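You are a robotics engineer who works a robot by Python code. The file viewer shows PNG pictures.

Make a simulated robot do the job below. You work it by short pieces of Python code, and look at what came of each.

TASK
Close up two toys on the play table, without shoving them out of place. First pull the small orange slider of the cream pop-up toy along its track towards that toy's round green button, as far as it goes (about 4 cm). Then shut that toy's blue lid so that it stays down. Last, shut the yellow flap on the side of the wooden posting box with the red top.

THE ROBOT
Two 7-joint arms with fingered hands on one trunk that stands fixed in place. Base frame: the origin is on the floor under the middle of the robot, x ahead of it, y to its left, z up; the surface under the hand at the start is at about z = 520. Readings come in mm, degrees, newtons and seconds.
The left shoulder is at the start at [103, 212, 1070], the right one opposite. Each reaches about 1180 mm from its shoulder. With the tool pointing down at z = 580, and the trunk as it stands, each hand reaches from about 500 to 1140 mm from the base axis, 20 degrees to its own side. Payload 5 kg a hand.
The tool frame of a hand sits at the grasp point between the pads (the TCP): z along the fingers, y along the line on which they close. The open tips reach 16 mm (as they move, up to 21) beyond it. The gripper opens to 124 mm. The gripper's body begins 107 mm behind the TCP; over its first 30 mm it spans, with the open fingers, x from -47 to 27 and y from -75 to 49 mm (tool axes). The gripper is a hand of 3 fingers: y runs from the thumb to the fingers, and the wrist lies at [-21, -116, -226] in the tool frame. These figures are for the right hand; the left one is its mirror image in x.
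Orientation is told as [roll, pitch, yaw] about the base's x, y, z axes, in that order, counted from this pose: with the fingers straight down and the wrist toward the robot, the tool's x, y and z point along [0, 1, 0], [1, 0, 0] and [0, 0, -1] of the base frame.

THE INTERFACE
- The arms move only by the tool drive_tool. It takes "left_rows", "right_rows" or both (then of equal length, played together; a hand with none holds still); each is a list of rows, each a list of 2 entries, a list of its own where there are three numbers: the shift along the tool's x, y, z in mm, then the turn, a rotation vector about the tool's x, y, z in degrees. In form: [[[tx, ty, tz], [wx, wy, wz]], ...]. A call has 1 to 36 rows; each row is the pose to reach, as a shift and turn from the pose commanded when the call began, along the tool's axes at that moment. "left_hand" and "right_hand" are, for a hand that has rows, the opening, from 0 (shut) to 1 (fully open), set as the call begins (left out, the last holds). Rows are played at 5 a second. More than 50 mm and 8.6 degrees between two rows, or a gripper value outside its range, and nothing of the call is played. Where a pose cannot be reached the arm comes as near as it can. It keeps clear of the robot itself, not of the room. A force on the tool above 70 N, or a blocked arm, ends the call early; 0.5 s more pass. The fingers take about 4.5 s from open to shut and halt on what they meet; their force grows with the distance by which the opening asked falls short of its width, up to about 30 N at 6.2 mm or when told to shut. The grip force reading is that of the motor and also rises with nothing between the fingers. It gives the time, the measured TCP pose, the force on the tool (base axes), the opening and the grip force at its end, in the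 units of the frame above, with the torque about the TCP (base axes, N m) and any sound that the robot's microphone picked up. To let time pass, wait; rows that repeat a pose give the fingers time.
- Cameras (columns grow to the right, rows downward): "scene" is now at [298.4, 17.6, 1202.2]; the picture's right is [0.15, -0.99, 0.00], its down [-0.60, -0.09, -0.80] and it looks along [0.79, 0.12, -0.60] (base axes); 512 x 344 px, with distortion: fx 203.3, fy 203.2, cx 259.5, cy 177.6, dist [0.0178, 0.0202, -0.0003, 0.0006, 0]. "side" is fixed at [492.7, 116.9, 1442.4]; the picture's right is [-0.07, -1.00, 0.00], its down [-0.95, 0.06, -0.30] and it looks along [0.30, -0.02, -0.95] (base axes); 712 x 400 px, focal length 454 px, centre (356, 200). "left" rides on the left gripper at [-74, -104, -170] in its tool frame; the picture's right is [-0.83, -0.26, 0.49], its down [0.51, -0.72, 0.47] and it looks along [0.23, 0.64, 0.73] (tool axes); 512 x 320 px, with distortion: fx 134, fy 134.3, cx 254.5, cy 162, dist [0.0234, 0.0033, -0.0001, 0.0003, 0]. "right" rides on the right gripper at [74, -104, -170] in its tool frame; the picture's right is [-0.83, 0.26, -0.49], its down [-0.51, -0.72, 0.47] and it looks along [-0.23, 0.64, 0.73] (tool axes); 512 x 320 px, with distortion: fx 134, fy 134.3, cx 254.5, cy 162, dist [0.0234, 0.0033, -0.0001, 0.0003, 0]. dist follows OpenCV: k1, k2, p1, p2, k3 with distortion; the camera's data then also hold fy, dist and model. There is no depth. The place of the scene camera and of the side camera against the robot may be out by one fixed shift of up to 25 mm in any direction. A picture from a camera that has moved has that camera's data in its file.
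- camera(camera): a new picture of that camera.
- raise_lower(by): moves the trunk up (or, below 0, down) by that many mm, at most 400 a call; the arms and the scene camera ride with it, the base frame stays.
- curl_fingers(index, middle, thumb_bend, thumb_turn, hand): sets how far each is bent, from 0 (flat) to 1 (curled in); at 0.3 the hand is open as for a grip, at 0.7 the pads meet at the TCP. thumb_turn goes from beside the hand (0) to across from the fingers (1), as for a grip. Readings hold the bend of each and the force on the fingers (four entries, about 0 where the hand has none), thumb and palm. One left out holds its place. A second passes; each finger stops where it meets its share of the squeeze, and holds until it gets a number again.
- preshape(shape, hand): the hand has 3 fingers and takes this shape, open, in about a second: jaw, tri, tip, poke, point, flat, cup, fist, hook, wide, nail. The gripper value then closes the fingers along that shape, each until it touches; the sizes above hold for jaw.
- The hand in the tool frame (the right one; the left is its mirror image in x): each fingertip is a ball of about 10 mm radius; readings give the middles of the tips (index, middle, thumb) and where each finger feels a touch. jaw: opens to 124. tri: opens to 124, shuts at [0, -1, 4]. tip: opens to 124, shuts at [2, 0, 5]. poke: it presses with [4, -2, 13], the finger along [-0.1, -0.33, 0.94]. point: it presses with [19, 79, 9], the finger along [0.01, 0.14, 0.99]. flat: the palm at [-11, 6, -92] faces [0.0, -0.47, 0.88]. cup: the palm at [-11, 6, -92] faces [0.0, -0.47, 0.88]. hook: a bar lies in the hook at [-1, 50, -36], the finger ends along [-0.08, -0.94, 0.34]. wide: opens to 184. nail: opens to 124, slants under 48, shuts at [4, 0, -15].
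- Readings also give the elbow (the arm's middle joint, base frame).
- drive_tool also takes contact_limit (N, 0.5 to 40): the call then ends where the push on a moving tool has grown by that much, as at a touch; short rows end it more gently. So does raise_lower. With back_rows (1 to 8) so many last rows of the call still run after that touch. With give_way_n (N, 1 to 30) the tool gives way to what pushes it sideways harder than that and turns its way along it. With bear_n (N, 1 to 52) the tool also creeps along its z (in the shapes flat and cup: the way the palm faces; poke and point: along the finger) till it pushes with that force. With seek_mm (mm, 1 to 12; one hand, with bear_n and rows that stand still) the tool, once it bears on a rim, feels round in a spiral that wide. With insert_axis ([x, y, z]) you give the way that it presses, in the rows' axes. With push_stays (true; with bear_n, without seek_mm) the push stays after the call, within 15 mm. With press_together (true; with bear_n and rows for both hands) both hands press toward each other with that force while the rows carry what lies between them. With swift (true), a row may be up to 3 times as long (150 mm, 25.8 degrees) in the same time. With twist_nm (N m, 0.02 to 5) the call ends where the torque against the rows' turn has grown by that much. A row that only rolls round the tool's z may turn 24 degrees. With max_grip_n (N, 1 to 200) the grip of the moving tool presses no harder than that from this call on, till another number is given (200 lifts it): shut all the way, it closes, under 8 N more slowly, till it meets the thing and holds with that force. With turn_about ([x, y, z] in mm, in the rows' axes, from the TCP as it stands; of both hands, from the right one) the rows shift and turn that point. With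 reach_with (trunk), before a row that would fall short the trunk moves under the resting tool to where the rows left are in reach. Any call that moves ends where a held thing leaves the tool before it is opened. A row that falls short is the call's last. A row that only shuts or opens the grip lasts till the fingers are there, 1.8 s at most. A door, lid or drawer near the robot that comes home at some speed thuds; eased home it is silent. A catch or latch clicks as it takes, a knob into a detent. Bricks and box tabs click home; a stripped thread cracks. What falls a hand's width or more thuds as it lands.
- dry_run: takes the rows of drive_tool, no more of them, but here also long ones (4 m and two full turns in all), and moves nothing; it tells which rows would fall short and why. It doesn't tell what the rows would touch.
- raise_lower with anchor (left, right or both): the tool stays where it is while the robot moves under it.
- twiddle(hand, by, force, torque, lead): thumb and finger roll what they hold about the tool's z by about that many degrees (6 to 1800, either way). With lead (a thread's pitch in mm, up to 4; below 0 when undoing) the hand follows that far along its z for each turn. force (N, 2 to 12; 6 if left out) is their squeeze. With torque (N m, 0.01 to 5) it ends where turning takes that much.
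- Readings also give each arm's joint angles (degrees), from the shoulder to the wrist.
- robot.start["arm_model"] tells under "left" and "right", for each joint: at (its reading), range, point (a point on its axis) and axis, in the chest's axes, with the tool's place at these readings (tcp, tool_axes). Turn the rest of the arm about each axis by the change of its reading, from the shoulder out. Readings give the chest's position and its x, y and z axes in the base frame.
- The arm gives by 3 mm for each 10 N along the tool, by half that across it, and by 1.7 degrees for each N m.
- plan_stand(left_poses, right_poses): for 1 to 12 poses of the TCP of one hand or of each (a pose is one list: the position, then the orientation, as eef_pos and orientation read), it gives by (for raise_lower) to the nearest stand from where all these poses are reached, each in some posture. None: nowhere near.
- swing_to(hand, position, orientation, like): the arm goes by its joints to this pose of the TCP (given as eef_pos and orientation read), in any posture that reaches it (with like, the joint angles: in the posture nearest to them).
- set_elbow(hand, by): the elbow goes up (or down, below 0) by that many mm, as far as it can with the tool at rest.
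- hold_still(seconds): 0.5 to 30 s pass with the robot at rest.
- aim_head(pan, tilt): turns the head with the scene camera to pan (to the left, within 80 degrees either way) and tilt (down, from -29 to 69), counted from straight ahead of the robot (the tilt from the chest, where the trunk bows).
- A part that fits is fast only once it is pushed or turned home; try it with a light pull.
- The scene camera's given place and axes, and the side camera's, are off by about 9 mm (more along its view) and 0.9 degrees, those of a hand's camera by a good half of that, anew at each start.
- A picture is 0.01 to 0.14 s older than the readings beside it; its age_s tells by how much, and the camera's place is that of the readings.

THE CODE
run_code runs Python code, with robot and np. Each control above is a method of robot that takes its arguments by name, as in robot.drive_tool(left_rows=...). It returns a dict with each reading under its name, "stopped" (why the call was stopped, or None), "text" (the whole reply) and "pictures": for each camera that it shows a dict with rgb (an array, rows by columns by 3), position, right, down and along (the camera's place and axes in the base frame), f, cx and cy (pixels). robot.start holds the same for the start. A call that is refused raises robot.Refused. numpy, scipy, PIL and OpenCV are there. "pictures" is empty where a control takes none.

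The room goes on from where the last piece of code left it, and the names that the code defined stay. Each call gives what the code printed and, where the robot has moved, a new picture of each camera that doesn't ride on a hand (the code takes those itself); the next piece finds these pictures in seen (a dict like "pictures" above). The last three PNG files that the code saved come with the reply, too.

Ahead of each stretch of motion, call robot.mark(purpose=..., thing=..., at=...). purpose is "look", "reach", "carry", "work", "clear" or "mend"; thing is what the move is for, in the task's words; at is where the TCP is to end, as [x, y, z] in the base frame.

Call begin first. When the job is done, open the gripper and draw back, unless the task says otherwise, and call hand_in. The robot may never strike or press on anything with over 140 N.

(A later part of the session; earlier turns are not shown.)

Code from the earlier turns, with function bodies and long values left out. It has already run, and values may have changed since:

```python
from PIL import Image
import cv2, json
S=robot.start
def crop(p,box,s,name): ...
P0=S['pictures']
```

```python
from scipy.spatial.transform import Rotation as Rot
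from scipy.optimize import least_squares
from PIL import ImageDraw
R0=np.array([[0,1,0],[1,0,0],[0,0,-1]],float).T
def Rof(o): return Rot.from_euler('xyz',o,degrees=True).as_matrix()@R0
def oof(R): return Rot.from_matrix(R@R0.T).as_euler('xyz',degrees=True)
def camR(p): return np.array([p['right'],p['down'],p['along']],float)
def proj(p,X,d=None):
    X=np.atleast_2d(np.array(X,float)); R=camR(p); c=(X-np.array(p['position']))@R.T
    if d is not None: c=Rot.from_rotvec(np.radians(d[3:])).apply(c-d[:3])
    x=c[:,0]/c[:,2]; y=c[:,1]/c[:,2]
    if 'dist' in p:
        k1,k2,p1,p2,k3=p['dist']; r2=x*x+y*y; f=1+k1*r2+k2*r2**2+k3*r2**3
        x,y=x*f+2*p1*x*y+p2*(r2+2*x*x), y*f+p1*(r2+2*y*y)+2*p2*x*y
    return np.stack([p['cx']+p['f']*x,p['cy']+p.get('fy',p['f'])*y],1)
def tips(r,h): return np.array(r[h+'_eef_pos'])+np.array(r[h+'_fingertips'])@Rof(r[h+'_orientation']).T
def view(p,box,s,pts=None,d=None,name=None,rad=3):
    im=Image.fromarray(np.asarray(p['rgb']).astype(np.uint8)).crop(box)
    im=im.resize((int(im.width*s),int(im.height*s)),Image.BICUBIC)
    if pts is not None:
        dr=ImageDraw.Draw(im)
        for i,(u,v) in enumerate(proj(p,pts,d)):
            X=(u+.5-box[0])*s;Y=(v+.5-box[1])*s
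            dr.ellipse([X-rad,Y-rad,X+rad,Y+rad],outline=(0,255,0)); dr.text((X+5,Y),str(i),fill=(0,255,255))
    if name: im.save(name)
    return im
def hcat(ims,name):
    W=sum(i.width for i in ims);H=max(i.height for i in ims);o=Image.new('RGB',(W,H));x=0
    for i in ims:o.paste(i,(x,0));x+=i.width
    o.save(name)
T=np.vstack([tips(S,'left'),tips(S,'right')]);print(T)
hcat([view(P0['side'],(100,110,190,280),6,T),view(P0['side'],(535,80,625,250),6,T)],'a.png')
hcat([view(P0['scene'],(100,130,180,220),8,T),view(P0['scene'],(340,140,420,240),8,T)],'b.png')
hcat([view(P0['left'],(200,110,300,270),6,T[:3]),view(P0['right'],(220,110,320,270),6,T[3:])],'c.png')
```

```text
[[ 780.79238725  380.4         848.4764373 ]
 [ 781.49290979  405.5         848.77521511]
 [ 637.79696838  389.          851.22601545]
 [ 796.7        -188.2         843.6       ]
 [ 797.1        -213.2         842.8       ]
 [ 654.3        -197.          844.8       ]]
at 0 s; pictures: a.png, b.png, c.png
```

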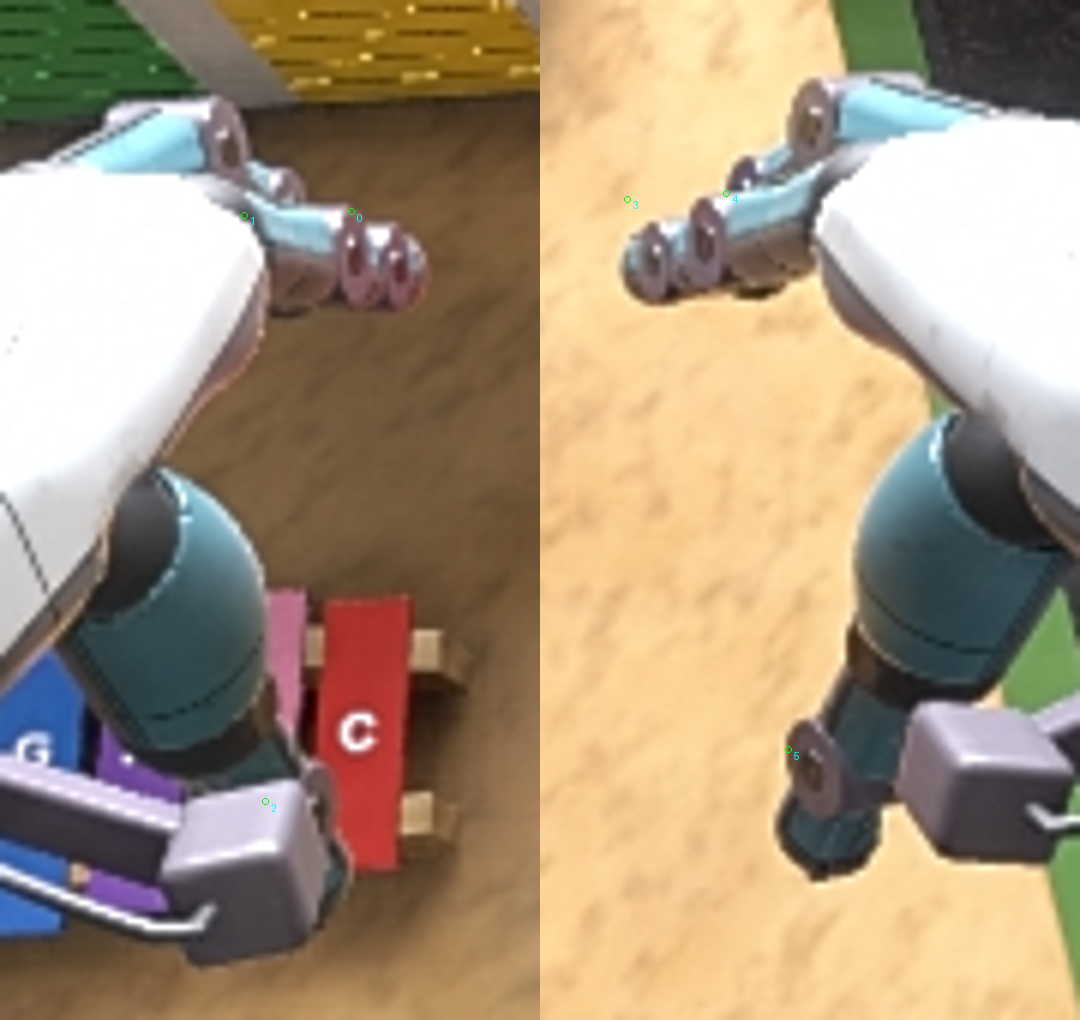

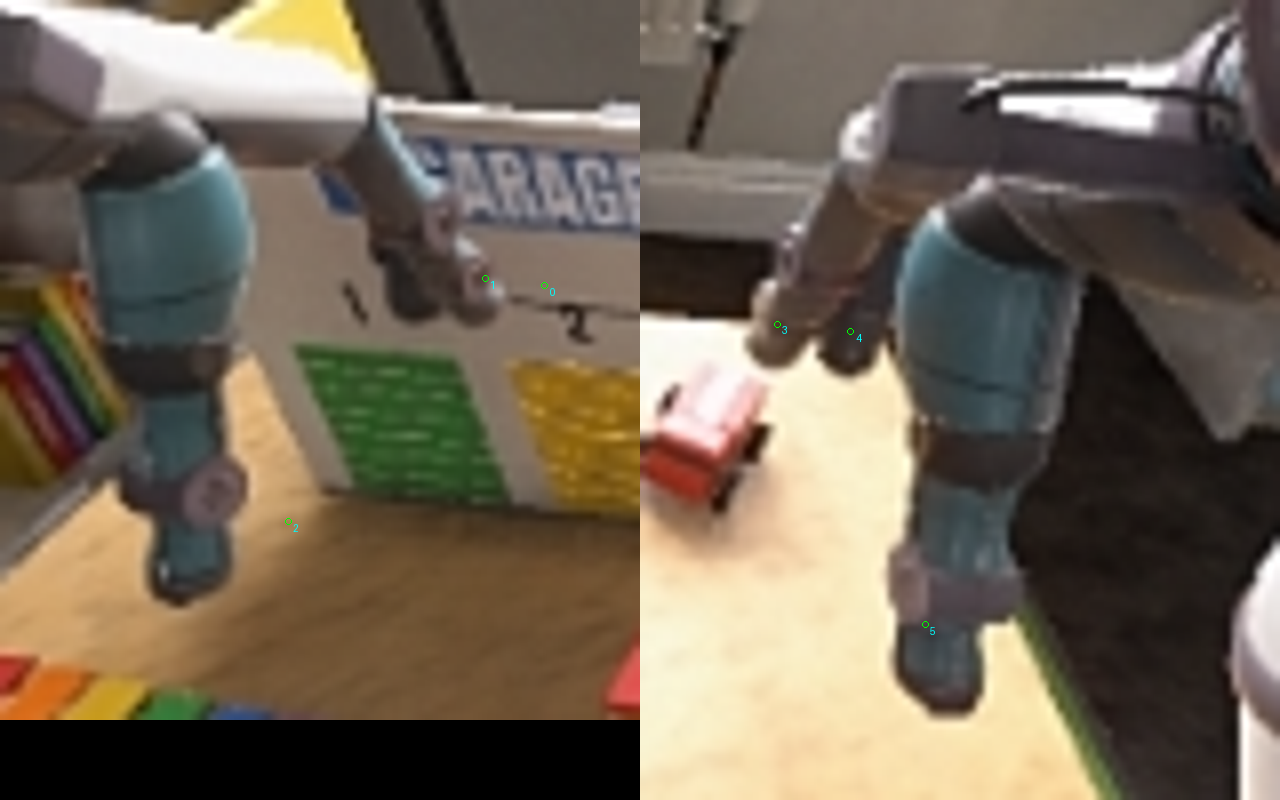

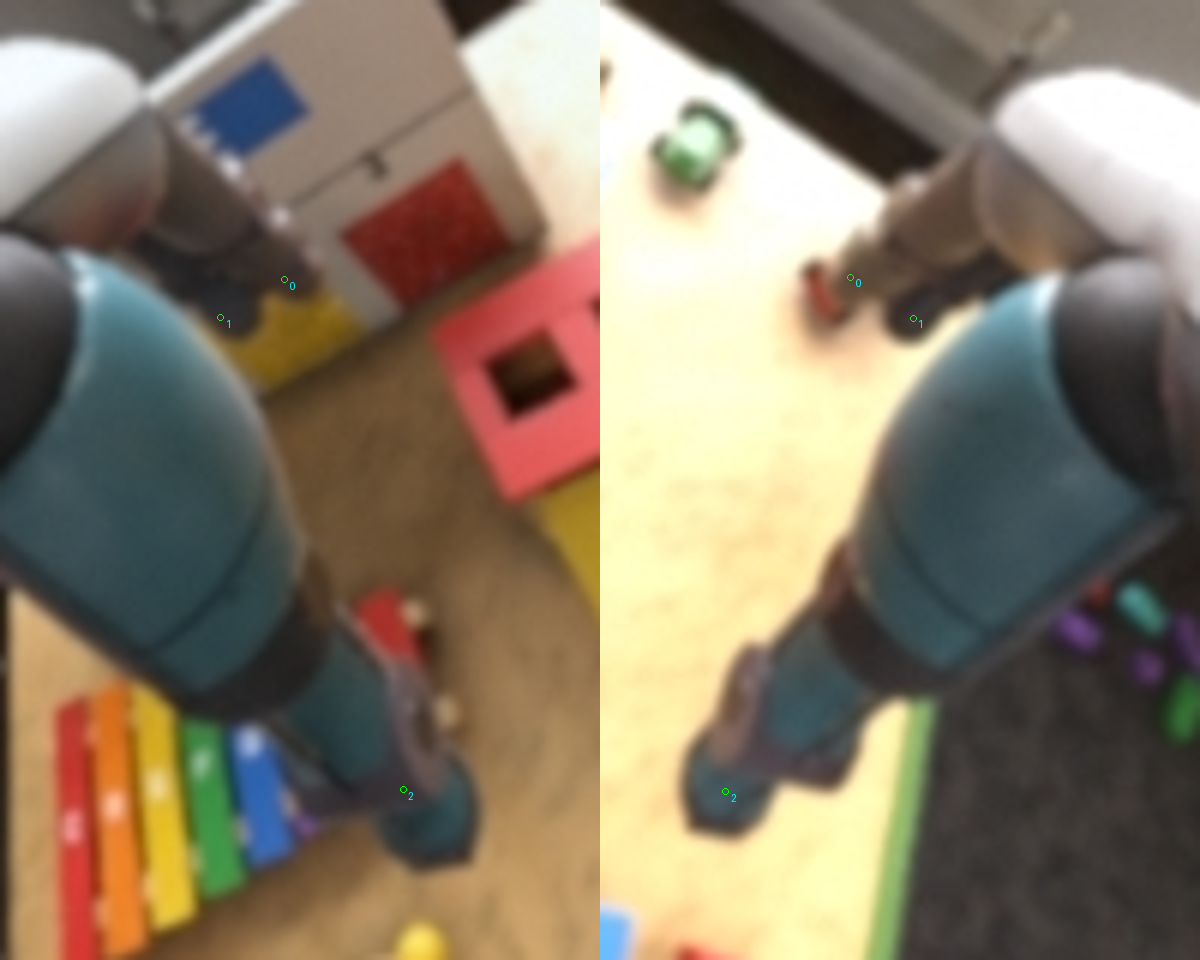

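```python
OBS=[]
def add(cam,p,org,s,dct,sig=0.6):
    for k,(X,Y) in dct.items(): OBS.append((cam,p,k,np.array([org[0]+X/s-.5,org[1]+Y/s-.5]),sig))
add('side',P0['side'],(330,60),6,dict(rFL=(427,620),rFR=(668,607),rNR=(700,848),rNL=(452,860),bF=(729,226),bN=(765,463),sl=(291,537),gr=(264,255),yNL=(396,328),yFL=(378,122),yFR=(603,110),pu=(310,760),head=(637,400),bH=(672,568)))
add('side',P0['side'],(180,120),6,dict(xFL=(171,158),xFR=(778,123),xNR=(789,462),xNL=(160,498),fL=(240,757),fR=(783,721),fTL=(203,513),fTR=(767,484),kn=(499,712),xB=(815,552)))
add('left',P0['left'],(315,40),7,dict(rFL=(568,545),rFR=(810,413),rNR=(1120,521),rNL=(800,662),bF=(692,100),bN=(973,150),sl=(383,572),gr=(206,470),yNL=(350,428),yFL=(232,364),yFR=(398,258),pu=(537,686),head=(680,277),bH=(790,392)))
add('left',P0['left'],(260,125),9,dict(xFL=(103,364),xFR=(575,90),xNR=(806,326),xNL=(226,617),fL=(394,842),fR=(934,603),kn=(638,703)))
add('right',P0['right'],(115,95),8,dict(rFL=(484,461),rFR=(668,553),rNR=(535,722),rNL=(333,622),sl=(434,358),gr=(590,233),bN=(772,462),pu=(295,495),bH=(694,540)))
add('right',P0['right'],(0,35),8,dict(xFL=(228,88),xFR=(988,530),xNR=(612,705),fR=(388,957),xB=(742,890),fTR=(580,715)),0.9)
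add('scene',P0['scene'],(245,170),11,dict(rFL=(388,560),rFR=(626,574),rNR=(630,792),rNL=(376,765),bN=(712,402),bF=(694,228),sl=(274,495),yNL=(405,343),pu=(254,678),head=(603,388),bH=(634,556)))
add('scene',P0['scene'],(165,185),12,dict(xFL=(288,128),xFR=(850,188),xNR=(760,461),xNL=(131,390),fL=(104,720),fR=(690,797),kn=(381,693),xB=(787,672),fTL=(158,428),fTR=(733,488)))
add('side',P0['side'],(0,0),2,dict(ball=(278,594),cy=(1040,547),cb=(1109,543),cr=(1178,538),tFR=(1133,34)),1)
add('left',P0['left'],(0,0),2.5,dict(ball=(676,674),tFR=(1078,31)),1)
add('right',P0['right'],(0,0),2.5,dict(cy=(487,651),cb=(544,673),cr=(596,694)),1)
add('scene',P0['scene'],(0,0),1,dict(ball=(116.5,267),cy=(350,299),cb=(376,304),cr=(403,309)),1.5)
KN=dict(zip(['Li','Lm','Lt','Ri','Rm','Rt'],T))
add('side',P0['side'],(100,110),6,dict(Li=(402,268)),1.3)
add('side',P0['side'],(535,80),6,dict(Ri=(112,268),Rt=(286,835)),1.3)
add('scene',P0['scene'],(100,130),8,dict(Li=(477,300),Lm=(415,295),Lt=(188,568)),1)
add('scene',P0['scene'],(340,140),8,dict(Ri=(135,340),Rm=(205,348),Rt=(298,675)),1)
add('left',P0['left'],(200,110),6,dict(Li=(295,275),Lm=(235,312),Lt=(430,820)),1.2)
add('right',P0['right'],(220,110),6,dict(Ri=(250,283),Rm=(312,315),Rt=(127,790)),1.2)
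CAMS=['side','scene','left','right']
def BA(verbose=True):
    names=sorted({o[2] for o in OBS if o[2] not in KN})
    def un(x): return {c:x[6*i:6*i+6] for i,c in enumerate(CAMS)},{**{n:x[24+3*i:27+3*i] for i,n in enumerate(names)},**KN}
    def res(x):
        D,X=un(x); r=[]
        for c,p,k,uv,sg in OBS: r+=list((proj(p,X[k],D[c])[0]-uv)/sg)
        for c in CAMS:
            a,b=(14,.7) if c in('side','scene') else (3.5,.4)
            r+=list(D[c][:3]/a)+list(D[c][3:]/b)
        r.append((X['xB'][2]-520)/5)
        return np.array(r)
    x0=np.r_[np.zeros(24),np.tile([800,100,570],len(names))].astype(float)
    s=least_squares(res,x0,loss='soft_l1',f_scale=2); D,X=un(s.x)
    if verbose:
        print('cost',s.cost,len(s.fun))
        for c in CAMS: print(c,D[c].round(2))
        for n in names: print(n,X[n].round(1))
        for c,p,k,uv,sg in OBS:
            e=proj(p,X[k],D[c])[0]-uv
            if np.linalg.norm(e)>1.2: print('  res',c,k,e.round(1))
    return D,X
np.set_printoptions(suppress=True,precision=2)
D,X=BA()
```

```text
cost 31.47178538917753 245
side [-8.57 -9.94  0.19 -0.64 -0.02  0.2 ]
scene [ 8.42 -9.4  26.22  0.22 -0.41 -0.25]
left [-3.7  -0.45  8.49  0.29  0.33  0.17]
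right [ 1.1   0.21 -3.5  -0.22  0.29  0.23]
bF [957.6 -90.8 664.5]
bH [873.1 -76.9 582.8]
bN [872.6 -92.1 663.2]
ball [629.2 548.9 526.6]
cb [ 624.4 -278.5  544.4]
cr [ 624.2 -347.4  545.3]
cy [ 624.7 -208.4  547. ]
fL [714.6 381.5 558.7]
fR [716.2 202.  556.4]
fTL [782.2 381.1 612.1]
fTR [781.9 200.2 610.8]
gr [1014.    52.4  563.4]
head [914.6 -62.3 627.6]
kn [717.7 291.1 585. ]
pu [816.8  51.8 565.4]
rFL [860.1   8.5 580.2]
rFR [860.6 -72.8 582.4]
rNL [774.8   7.4 579.3]
rNR [773.1 -72.  582.4]
sl [895.7  52.4 573.7]
tFR [1254.4 -448.   513.5]
xB [784.6 192.5 521.8]
xFL [904.2 392.5 621.9]
xFR [903.6 192.1 622.5]
xNL [784.  390.1 625.1]
xNR [785.6 192.1 620.4]
yFL [1059.     7.8  577.9]
yFR [1056.7  -74.4  581.1]
yNL [973.    9.3 580.3]
  res side Li [-2.2  2. ]
  res side Ri [1.6 1.2]
at 0 s; pictures: none, as the robot has not moved
```

```python
add('side',P0['side'],(330,60),6,dict(dNL=(202,913),dFL=(147,158),puT=(345,748),slA=(254,522),slB=(331,520),slC=(333,551),slD=(254,553)),.8)
add('left',P0['left'],(315,40),7,dict(dNL=(510,843),dFL=(85,486),puT=(572,658)),.8)
add('right',P0['right'],(115,95),8,dict(dNL=(86,550),dFL=(577,148)),.8)
add('scene',P0['scene'],(245,170),11,dict(dNL=(122,799),dFL=(222,226)),.8)
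D,X=BA(False)
def ray(p,uv,d=None):
    K=np.array([[p['f'],0,p['cx']],[0,p.get('fy',p['f']),p['cy']],[0,0,1]])
    xy=cv2.undistortPoints(np.array([[uv]],float),K,np.array(p.get('dist',np.zeros(5)),float))[0,0]
    c=np.r_[xy,1]; R=camR(p); o=np.array(p['position'],float)
    if d is not None: c=Rot.from_rotvec(np.radians(d[3:])).inv().apply(c); o=o+d[:3]@R
    v=c@R; return o,v/np.linalg.norm(v)
def onplane(p,uv,val,d=None,ax=2):
    o,v=ray(p,uv,d); return o+v*(val-o[ax])/v[ax]
for k in ['dNL','dFL','puT','sl','gr','pu']: print(k,X[k])
for o in OBS:
    if o[2] in('slA','slB','slC','slD'): print(o[2],onplane(o[1],o[3],X['sl'][2],D['side']))
OBS[:]=[o for o in OBS if o[2] not in('slA','slB','slC','slD')]
print('slider foot',onplane(P0['side'],(330+293/6-.5,60+586/6-.5),890,D['side'],0), onplane(P0['scene'],(245+274/11-.5,170+537/11-.5),890,D['scene'],0))
last=S
def pose(h): return np.array(last[h+'_eef_pos'],float),Rof(last[h+'_orientation'])
def rows_of(h,poses):
    p0,Ra=pose(h)
    return [[(Ra.T@(np.array(p)-p0)).round(2).tolist(),np.degrees(Rot.from_matrix(Ra.T@R).as_rotvec()).round(2).tolist()] for p,R in poses]
for o in ([0,0,0],[0,0,25]):
    print(robot.dry_run(right_rows=rows_of('right',[([860,48,660],Rof(o)),([870,48,572],Rof(o)),([925,48,572],Rof(o)),([915,-120,655],Rof([25,0,0])),([915,-10,595],Rof([5,0,0]))]))['text'])
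print(robot.dry_run(left_rows=rows_of('left',[([640,350,620],Rof([0,-10,0])),([700,350,550],Rof([0,-15,0]))]))['text'])
```

```text
dNL [772.26  92.51 543.63]
dFL [1064.45   91.86  552.82]
puT [817.85  40.1  573.03]
sl [895.73  52.33 573.72]
gr [1013.96   52.41  563.43]
pu [816.75  51.71 565.4 ]
slA [903.82  64.89 573.72]
slB [902.89  37.93 573.72]
slC [891.05  38.22 573.72]
slD [892.02  65.77 573.72]
slider foot [890.    51.02 547.54] [890.    51.77 552.55]
every row is in reach
right fingertips at the last pose, as now bent (base frame): [[986.0, 0.0, 591.0], [987.0, -25.0, 588.0], [843.0, -10.0, 593.0]]
every row is in reach
right fingertips at the last pose, as now bent (base frame): [[986.0, 0.0, 591.0], [987.0, -25.0, 588.0], [843.0, -10.0, 593.0]]
every row is in reach
left fingertips at the last pose, as now bent (base frame): [[770.0, 341.0, 565.0], [770.0, 366.0, 564.0], [631.0, 350.0, 530.0]]
at 0 s; pictures: scene, side
```

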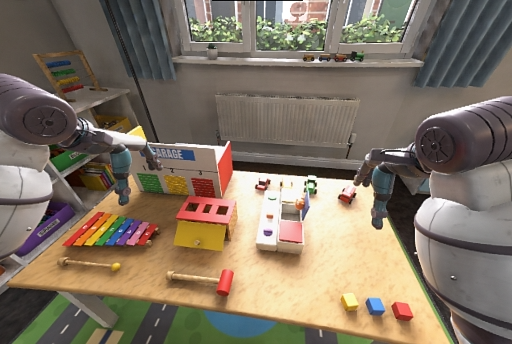

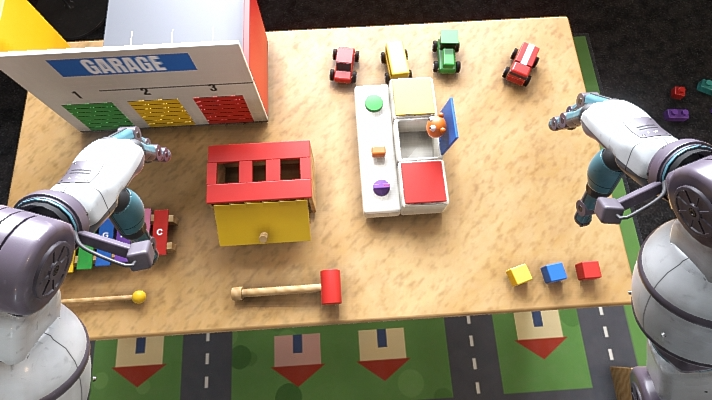

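```python
from scipy.spatial.transform import Slerp
def show(r,h):
    print('t',r['time'],'stopped',r['stopped'])
    for k in r:
        if k.startswith(h+'_') or k in('sound','sounds'): print('  ',k,r[k])
    ex=[l for l in r['text'].split('\n') if not l.startswith(('left_','right_','time','trunk','chest','head'))]
    if ex: print('  ',ex)
def drive(h,poses,hand=None,quiet=False,**kw):
    global last
    a={h+'_rows':rows_of(h,poses)}
    if hand is not None: a[h+'_hand']=hand
    last=robot.drive_tool(**a,**kw)
    if not quiet: show(last,h)
    return last
def bez(ctrl,Ra,Rb,n,ease=True):
    ctrl=[np.array(c,float) for c in ctrl]; sl=Slerp([0,1],Rot.from_matrix([Ra,Rb])); out=[]
    for i in range(1,n+1):
        t=i/n
        if ease: t=t*t*(3-2*t)
        q=ctrl
        while len(q)>1: q=[a*(1-t)+b*t for a,b in zip(q[:-1],q[1:])]
        out.append((q[0],sl(t).as_matrix()))
    return out
def cam(c): return robot.camera(camera=c)['pictures'][c]
robot.mark(purpose='reach',thing='small orange slider of the pop-up toy',at=[896,50,572])
last=robot.preshape(shape='tip',hand='right'); show(last,'right')
p,R=pose('right')
drive('right',bez([p,[885,35,780],[896,50,630]],R,Rof([0,0,0]),16),hand=0.33)
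H1=cam('right')
view(H1,(100,60,400,290),4,np.vstack([X['sl'],X['gr'],X['pu'],X['rFL'],X['yNL'],X['yFL'],tips(last,'right')]),D['right'],'a.png')
```

```text
t 0.9 stopped None
   right_eef_pos [725.9, -198.0, 847.3]
   right_orientation [0.0, 0.0, 0.0]
   right_ft_force [-0.2, 0.2, 0.0]
   right_torque [-0.02, 0.02, -0.03]
   right_finger_gap 119.1
   right_grasp_force 0.0
   right_shape tip
   right_bend [0.32, 0.9, 0.3, 0.97]
   right_finger forces [0.1, 0.0, 0.1, 0.1, 0.0, 0.0]
   right_fingertips [[0.7, 66.3, 4.0], [-12.5, -4.0, -51.4], [0.7, -71.7, 2.6]]
   right_joint angles [71.4, 17.8, -10.8, 122.3, 18.8, -114.9, 20.2]
   right_elbow [391.0, -351.2, 711.1]
t 4.6 stopped None
   right_eef_pos [897.2, 51.3, 629.2]
   right_orientation [0.0, 0.0, 0.1]
   right_ft_force [0.1, 0.0, 0.4]
   right_torque [0.02, 0.05, -0.01]
   right_finger_gap 40.6
   right_grasp_force 0.1
   right_shape tip
   right_bend [0.56, 0.93, 0.57, 1.0]
   right_finger forces [0.0, 0.0, 0.0, 0.1, 0.0, 0.0]
   right_fingertips [[1.0, 29.8, 5.4], [-13.3, -3.7, -57.3], [0.5, -31.5, 3.1]]
   right_joint angles [82.2, 8.2, -45.3, 79.8, 11.8, -80.0, 42.6]
   right_elbow [457.7, -255.7, 751.1]
   ["right joints allow a turn about the tool's z of: [110.0, -120.0]"]
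at 5 s; pictures: scene, side, a.png
```

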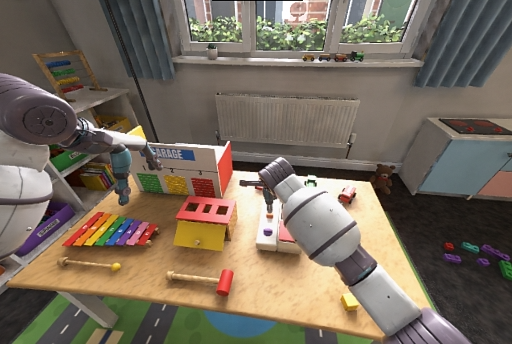

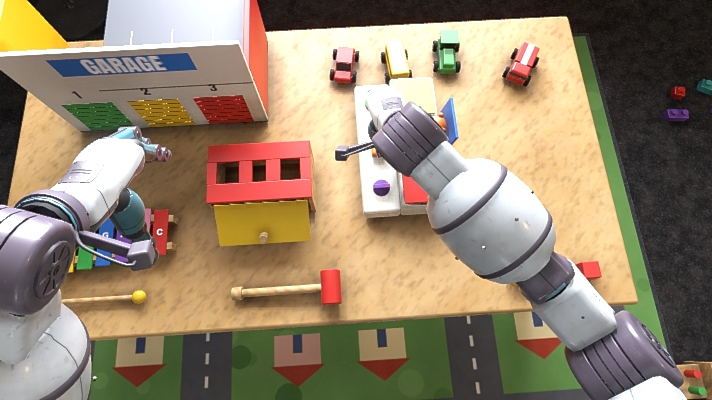

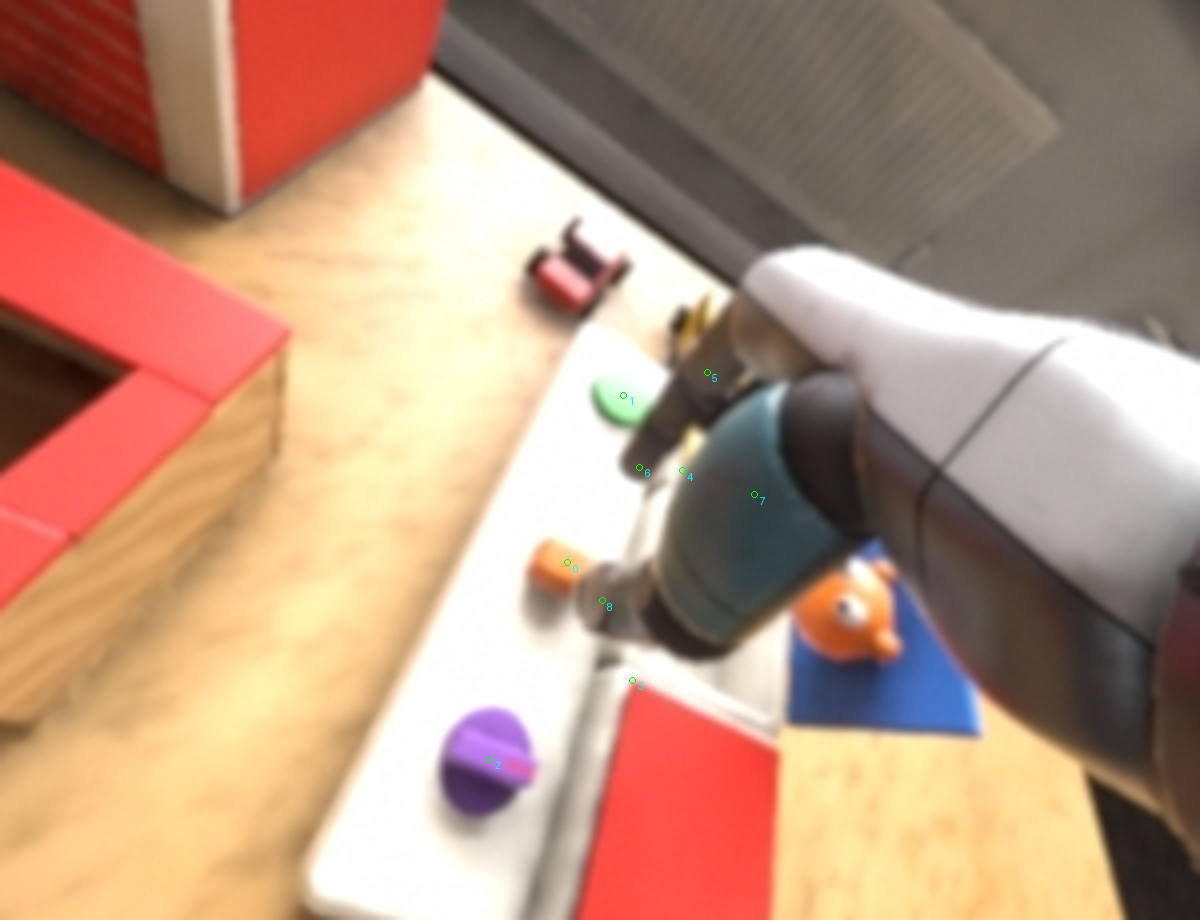

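```python
add('right',H1,(100,60),4,dict(rFL=(632,680),rFR=(778,747),bN=(982,736),bH=(788,723),gr=(623,397),pu=(488,761),xFR=(290,329),head=(845,614),puT=(528,772)),.6)
D,X=BA(False)
for k in ['sl','gr','pu','puT','rFL','rFR','rNL','rNR','yNL','bN','bF','bH','head','xFR','xNR','xNL','xB','fL','fR','fTL','fTR','kn']: print(k,X[k])
def boxpts(c,dx,dy,z0,z1): return [[c[0]+a*dx,c[1]+b*dy,z] for z in (z1,z0) for a,b in((-1,1),(1,1),(1,-1),(-1,-1))]
B=boxpts(X['sl'],6,13,555,X['sl'][2])
L1=cam('left')
hcat([view(H1,(220,180,270,230),12,B,D['right']),view(L1,(345,100,395,150),12,B,D['left'])],'a.png')
hcat([view(P0['side'],(360,135,400,175),15,B,D['side']),view(P0['scene'],(255,200,285,230),20,B,D['scene'])],'b.png')
view(L1,(300,20,512,200),6,tips(last,'right'),D['left'],'c.png')
```

```text
sl [895.34  52.23 573.44]
gr [1013.66   52.22  562.5 ]
pu [816.09  51.85 565.23]
puT [816.64  39.73 575.  ]
rFL [859.99   8.41 579.66]
rFR [861.42 -73.39 580.58]
rNL [774.37   7.37 579.3 ]
rNR [772.7  -72.1  582.26]
yNL [972.57   9.12 579.96]
bN [872.05 -91.97 663.69]
bF [957.19 -90.82 664.35]
bH [873.32 -77.27 581.58]
head [912.68 -61.97 628.87]
xFR [903.02 191.94 621.9 ]
xNR [785.26 191.99 620.27]
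xNL [783.75 390.07 624.75]
xB [784.12 192.4  521.62]
fL [714.29 381.52 558.4 ]
fR [715.82 201.9  556.39]
fTL [781.91 381.04 611.81]
fTR [781.64 200.21 610.53]
kn [717.3  291.05 584.94]
at 5 s; pictures: a.png, b.png, c.png
```

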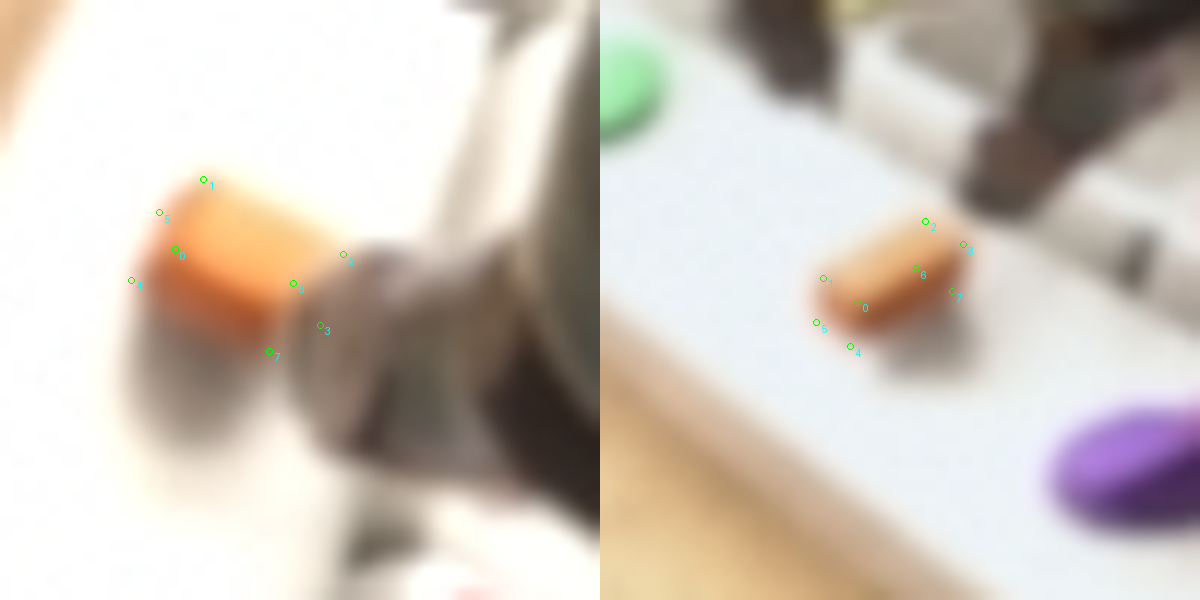

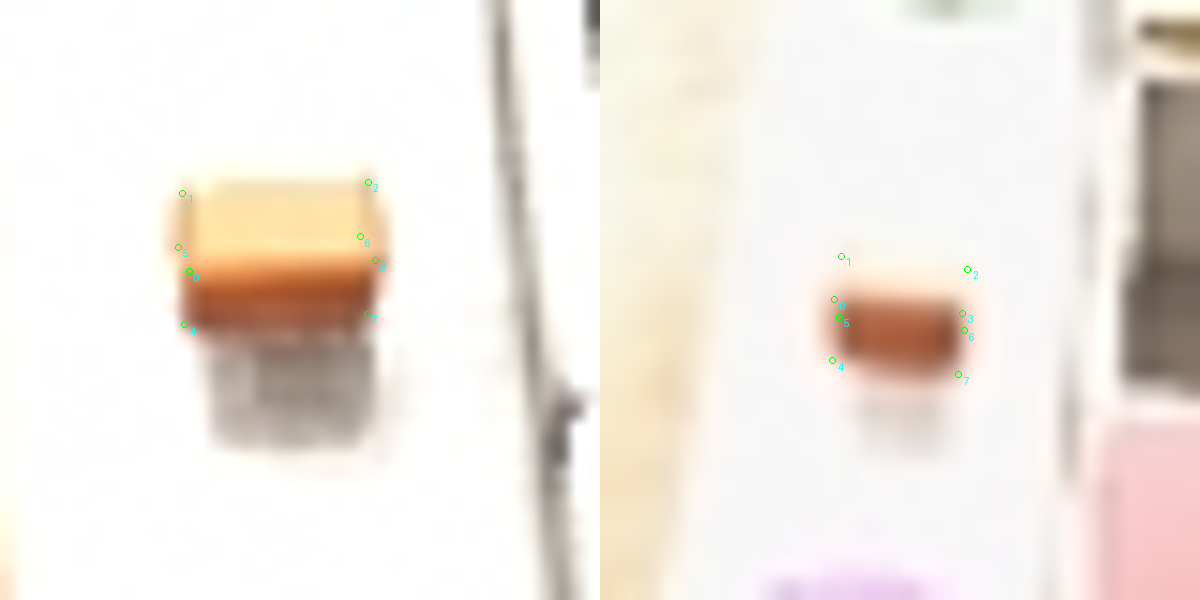

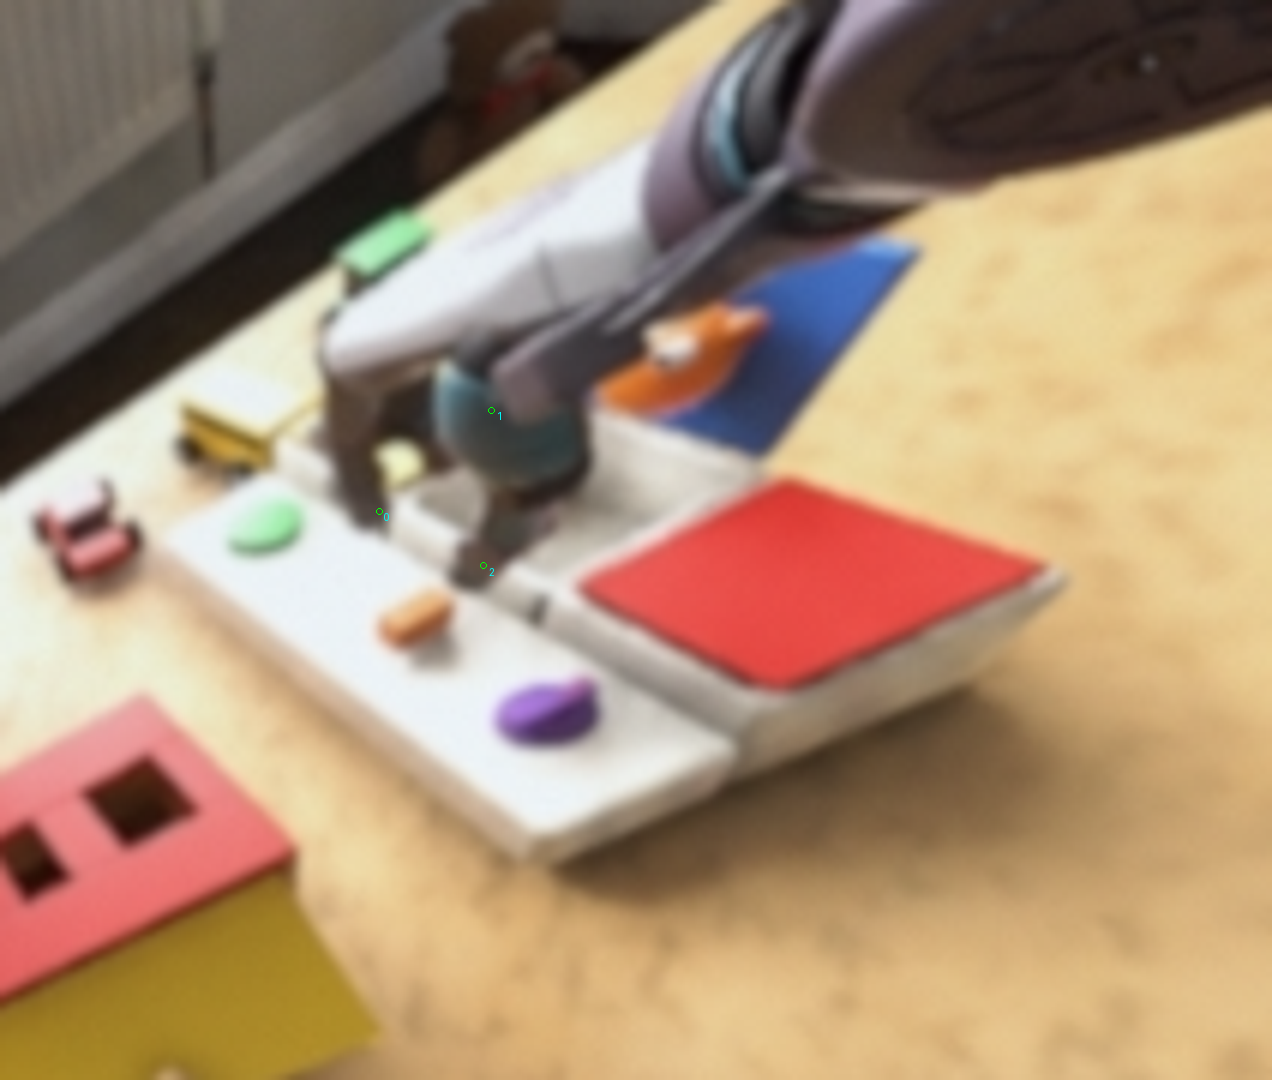

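```python
p,R=pose('right')
drive('right',bez([p,[896,51,572]],R,Rof([0,0,0]),10,ease=False),contact_limit=3)
H2=cam('right');L2=cam('left')
hcat([view(H2,(210,140,310,240),7,np.vstack([B,tips(last,'right')]),D['right']),view(L2,(325,70,425,170),7,np.vstack([B,tips(last,'right')]),D['left'])],'a.png')
```

```text
t 7.7 stopped stopped in row 10 (right hand): the force on the tool changed by as much as was asked; the commanded pose now lies on the row's line, as far along as the tool got
   right_eef_pos [895.7, 51.2, 577.0]
   right_orientation [0.0, 0.0, 0.0]
   right_ft_force [-0.2, 0.8, -0.3]
   right_torque [0.0, 0.01, -0.02]
   right_finger_gap 40.8
   right_grasp_force 0.1
   right_shape tip
   right_bend [0.56, 0.93, 0.57, 1.0]
   right_finger forces [0.4, 0.0, 0.1, 0.0, 0.0, 0.0]
   right_fingertips [[1.0, 29.8, 5.4], [-13.3, -3.7, -57.3], [0.5, -31.5, 3.1]]
   right_touch [[5.2, 33.3, 17.7], None, None]
   right_joint angles [79.9, 8.1, -46.6, 76.5, 10.2, -74.8, 43.6]
   right_elbow [448.1, -255.7, 740.3]
   ["right joints allow a turn about the tool's z of: [100.0, -110.0]", "stopped in row 10 (right hand): the force on the tool changed by as much as was asked; the commanded pose now lies on the row's line, as far along as the tool got"]
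at 8 s; pictures: scene, side, a.png
```

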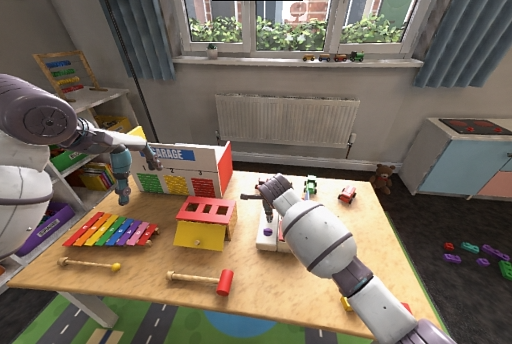

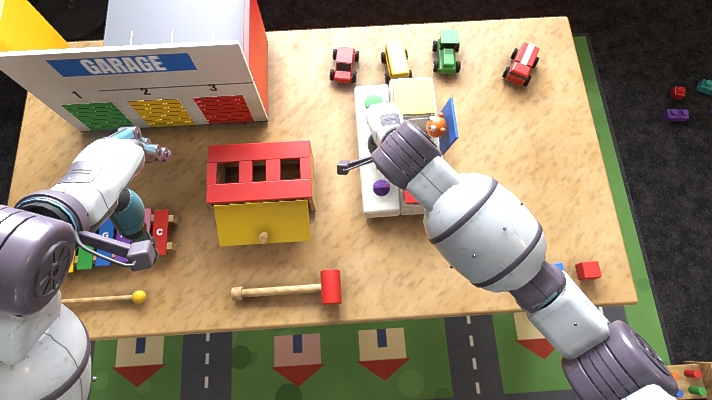

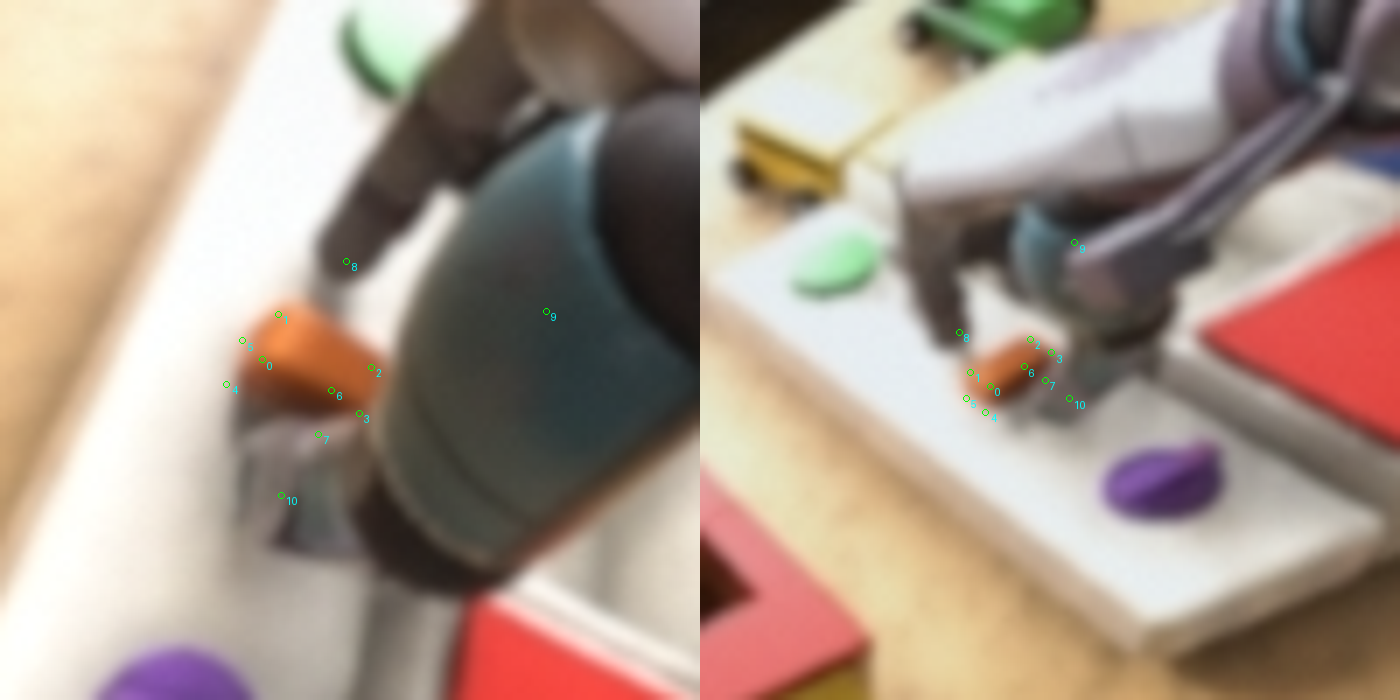

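```python
drive('right',[([895.7,52,578.3],Rof([0,0,0]))],hand=0,max_grip_n=10)
if last['right_finger_gap']>20:
    last=robot.hold_still(seconds=0.6); show(last,'right')
H3=cam('right');L3=cam('left')
hcat([view(H3,(210,140,310,240),7,np.vstack([B,tips(last,'right')]),D['right']),view(L3,(325,70,425,170),7,np.vstack([B,tips(last,'right')]),D['left'])],'a.png')
```

```text
t 8.3 stopped None
   right_eef_pos [895.3, 51.5, 579.1]
   right_orientation [0.0, 0.0, 0.0]
   right_ft_force [-0.8, -1.0, -0.2]
   right_torque [0.02, 0.02, 0.01]
   right_finger_gap 32.4
   right_grasp_force 0.0
   right_shape tip
   right_bend [0.59, 0.93, 0.6, 1.0]
   right_finger forces [0.0, 0.1, 0.0, 0.0, 0.8, 0.1]
   right_fingertips [[1.5, 25.7, 4.8], [-13.3, -3.7, -57.3], [-0.2, -24.8, 3.7]]
   right_touch [None, None, [-0.2, -15.0, 3.9]]
   right_joint angles [79.9, 8.1, -46.5, 76.7, 10.3, -75.1, 43.6]
   right_elbow [444.7, -250.0, 736.7]
   ["right joints allow a turn about the tool's z of: [100.0, -110.0]"]
t 9.0 stopped None
   right_eef_pos [895.4, 51.5, 579.2]
   right_orientation [0.0, 0.0, 0.0]
   right_ft_force [-1.0, 0.4, -0.4]
   right_mean force [-0.32, -0.26, -0.12]
   right_torque [0.01, 0.02, -0.02]
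   right_finger_gap 22.3
   right_grasp_force 0.1
   right_shape tip
   right_bend [0.64, 0.93, 0.61, 1.0]
   right_finger forces [0.0, 0.0, 0.1, 0.0, 0.1, 0.1]
   right_fingertips [[2.5, 17.1, 5.0], [-13.3, -3.7, -57.3], [0.5, -25.7, 4.1]]
   right_joint angles [79.9, 8.1, -46.5, 76.7, 10.3, -75.1, 43.6]
   right_elbow [444.7, -250.0, 736.7]
at 9 s; pictures: scene, side, a.png
```

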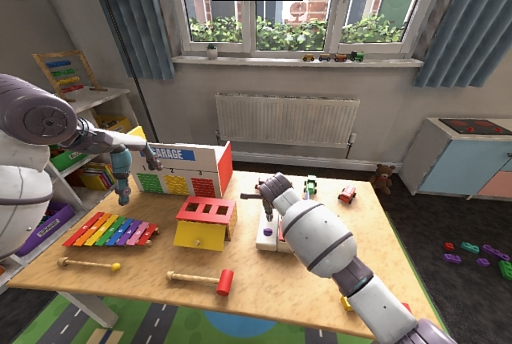

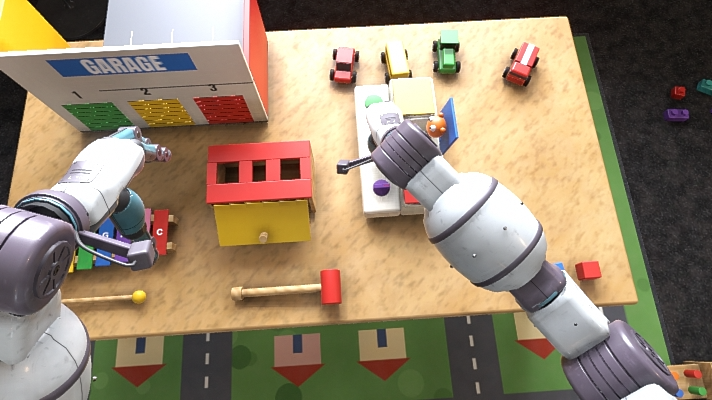

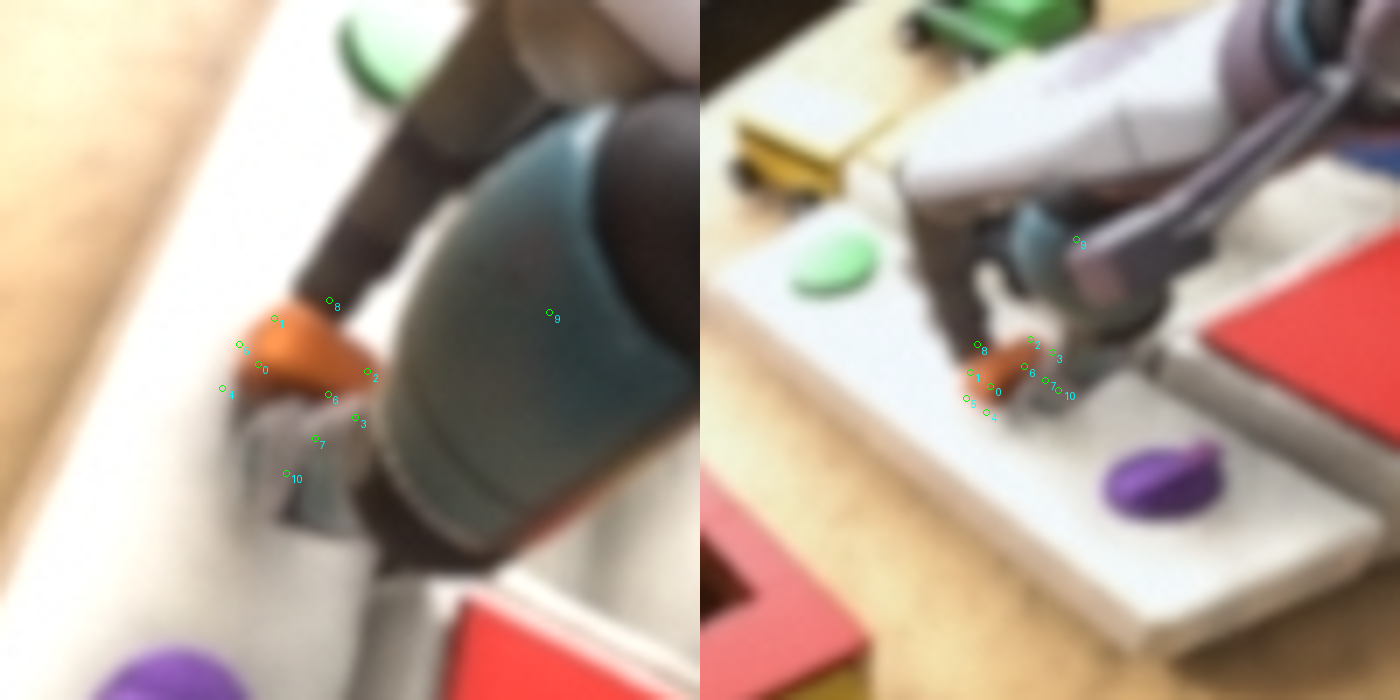

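```python
r=robot.camera(camera='right'); print(r['text'])
H3=r['pictures']['right']
view(H3,(210,140,310,240),8,None,None,'a.png')
```

```text
taken
at 10 s; pictures: a.png
```

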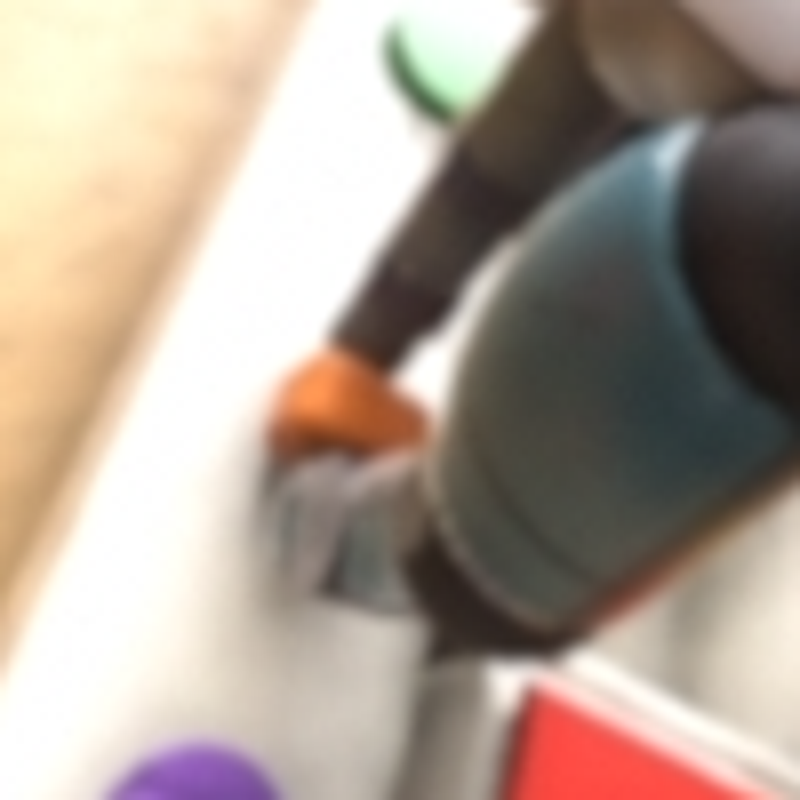

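```python
robot.mark(purpose='work',thing='small orange slider of the pop-up toy',at=[937,52,579])
p,R=pose('right')
drive('right',bez([p,p+[15,0,0]],R,R,4,ease=False),contact_limit=7)
REF=np.array([X[k] for k in ['gr','pu','rFL','rNL','rNR','rFR','dNL','dFL']])
def look():
    Hh=cam('right');Ll=cam('left');Ss=cam('side')
    hcat([view(Hh,(170,120,320,320),4,np.vstack([REF,B[:4]]),D['right']),view(Ll,(320,50,490,180),5,np.vstack([REF,B[:4]]),D['left'])],'a.png')
    view(Ss,(330,60,490,240),4,REF,D['side'],'b.png')
    return Hh,Ll,Ss
H4,L4,S4=look()
```

```text
t 10.8 stopped None
   right_eef_pos [910.4, 51.3, 579.0]
   right_orientation [0.0, 0.1, 0.0]
   right_ft_force [-1.3, 0.0, -0.3]
   right_torque [-0.02, 0.02, -0.01]
   right_finger_gap 14.6
   right_grasp_force 9.9
   right_shape tip
   right_bend [0.68, 1.0, 0.62, 1.0]
   right_finger forces [9.0, 0.1, 0.0, 0.0, 9.8, 0.0]
   right_fingertips [[2.7, 10.5, 4.8], [-12.6, -3.6, -70.1], [1.0, -24.1, 2.7]]
   right_touch [[2.9, 5.2, 4.0], None, [0.0, -14.8, 2.8]]
   right_joint angles [81.1, 7.2, -46.2, 73.8, 10.6, -73.8, 42.7]
   right_elbow [451.7, -245.5, 743.6]
   ["right joints allow a turn about the tool's z of: [90.0, -110.0]"]
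at 11 s; pictures: scene, side, a.png, b.png
```

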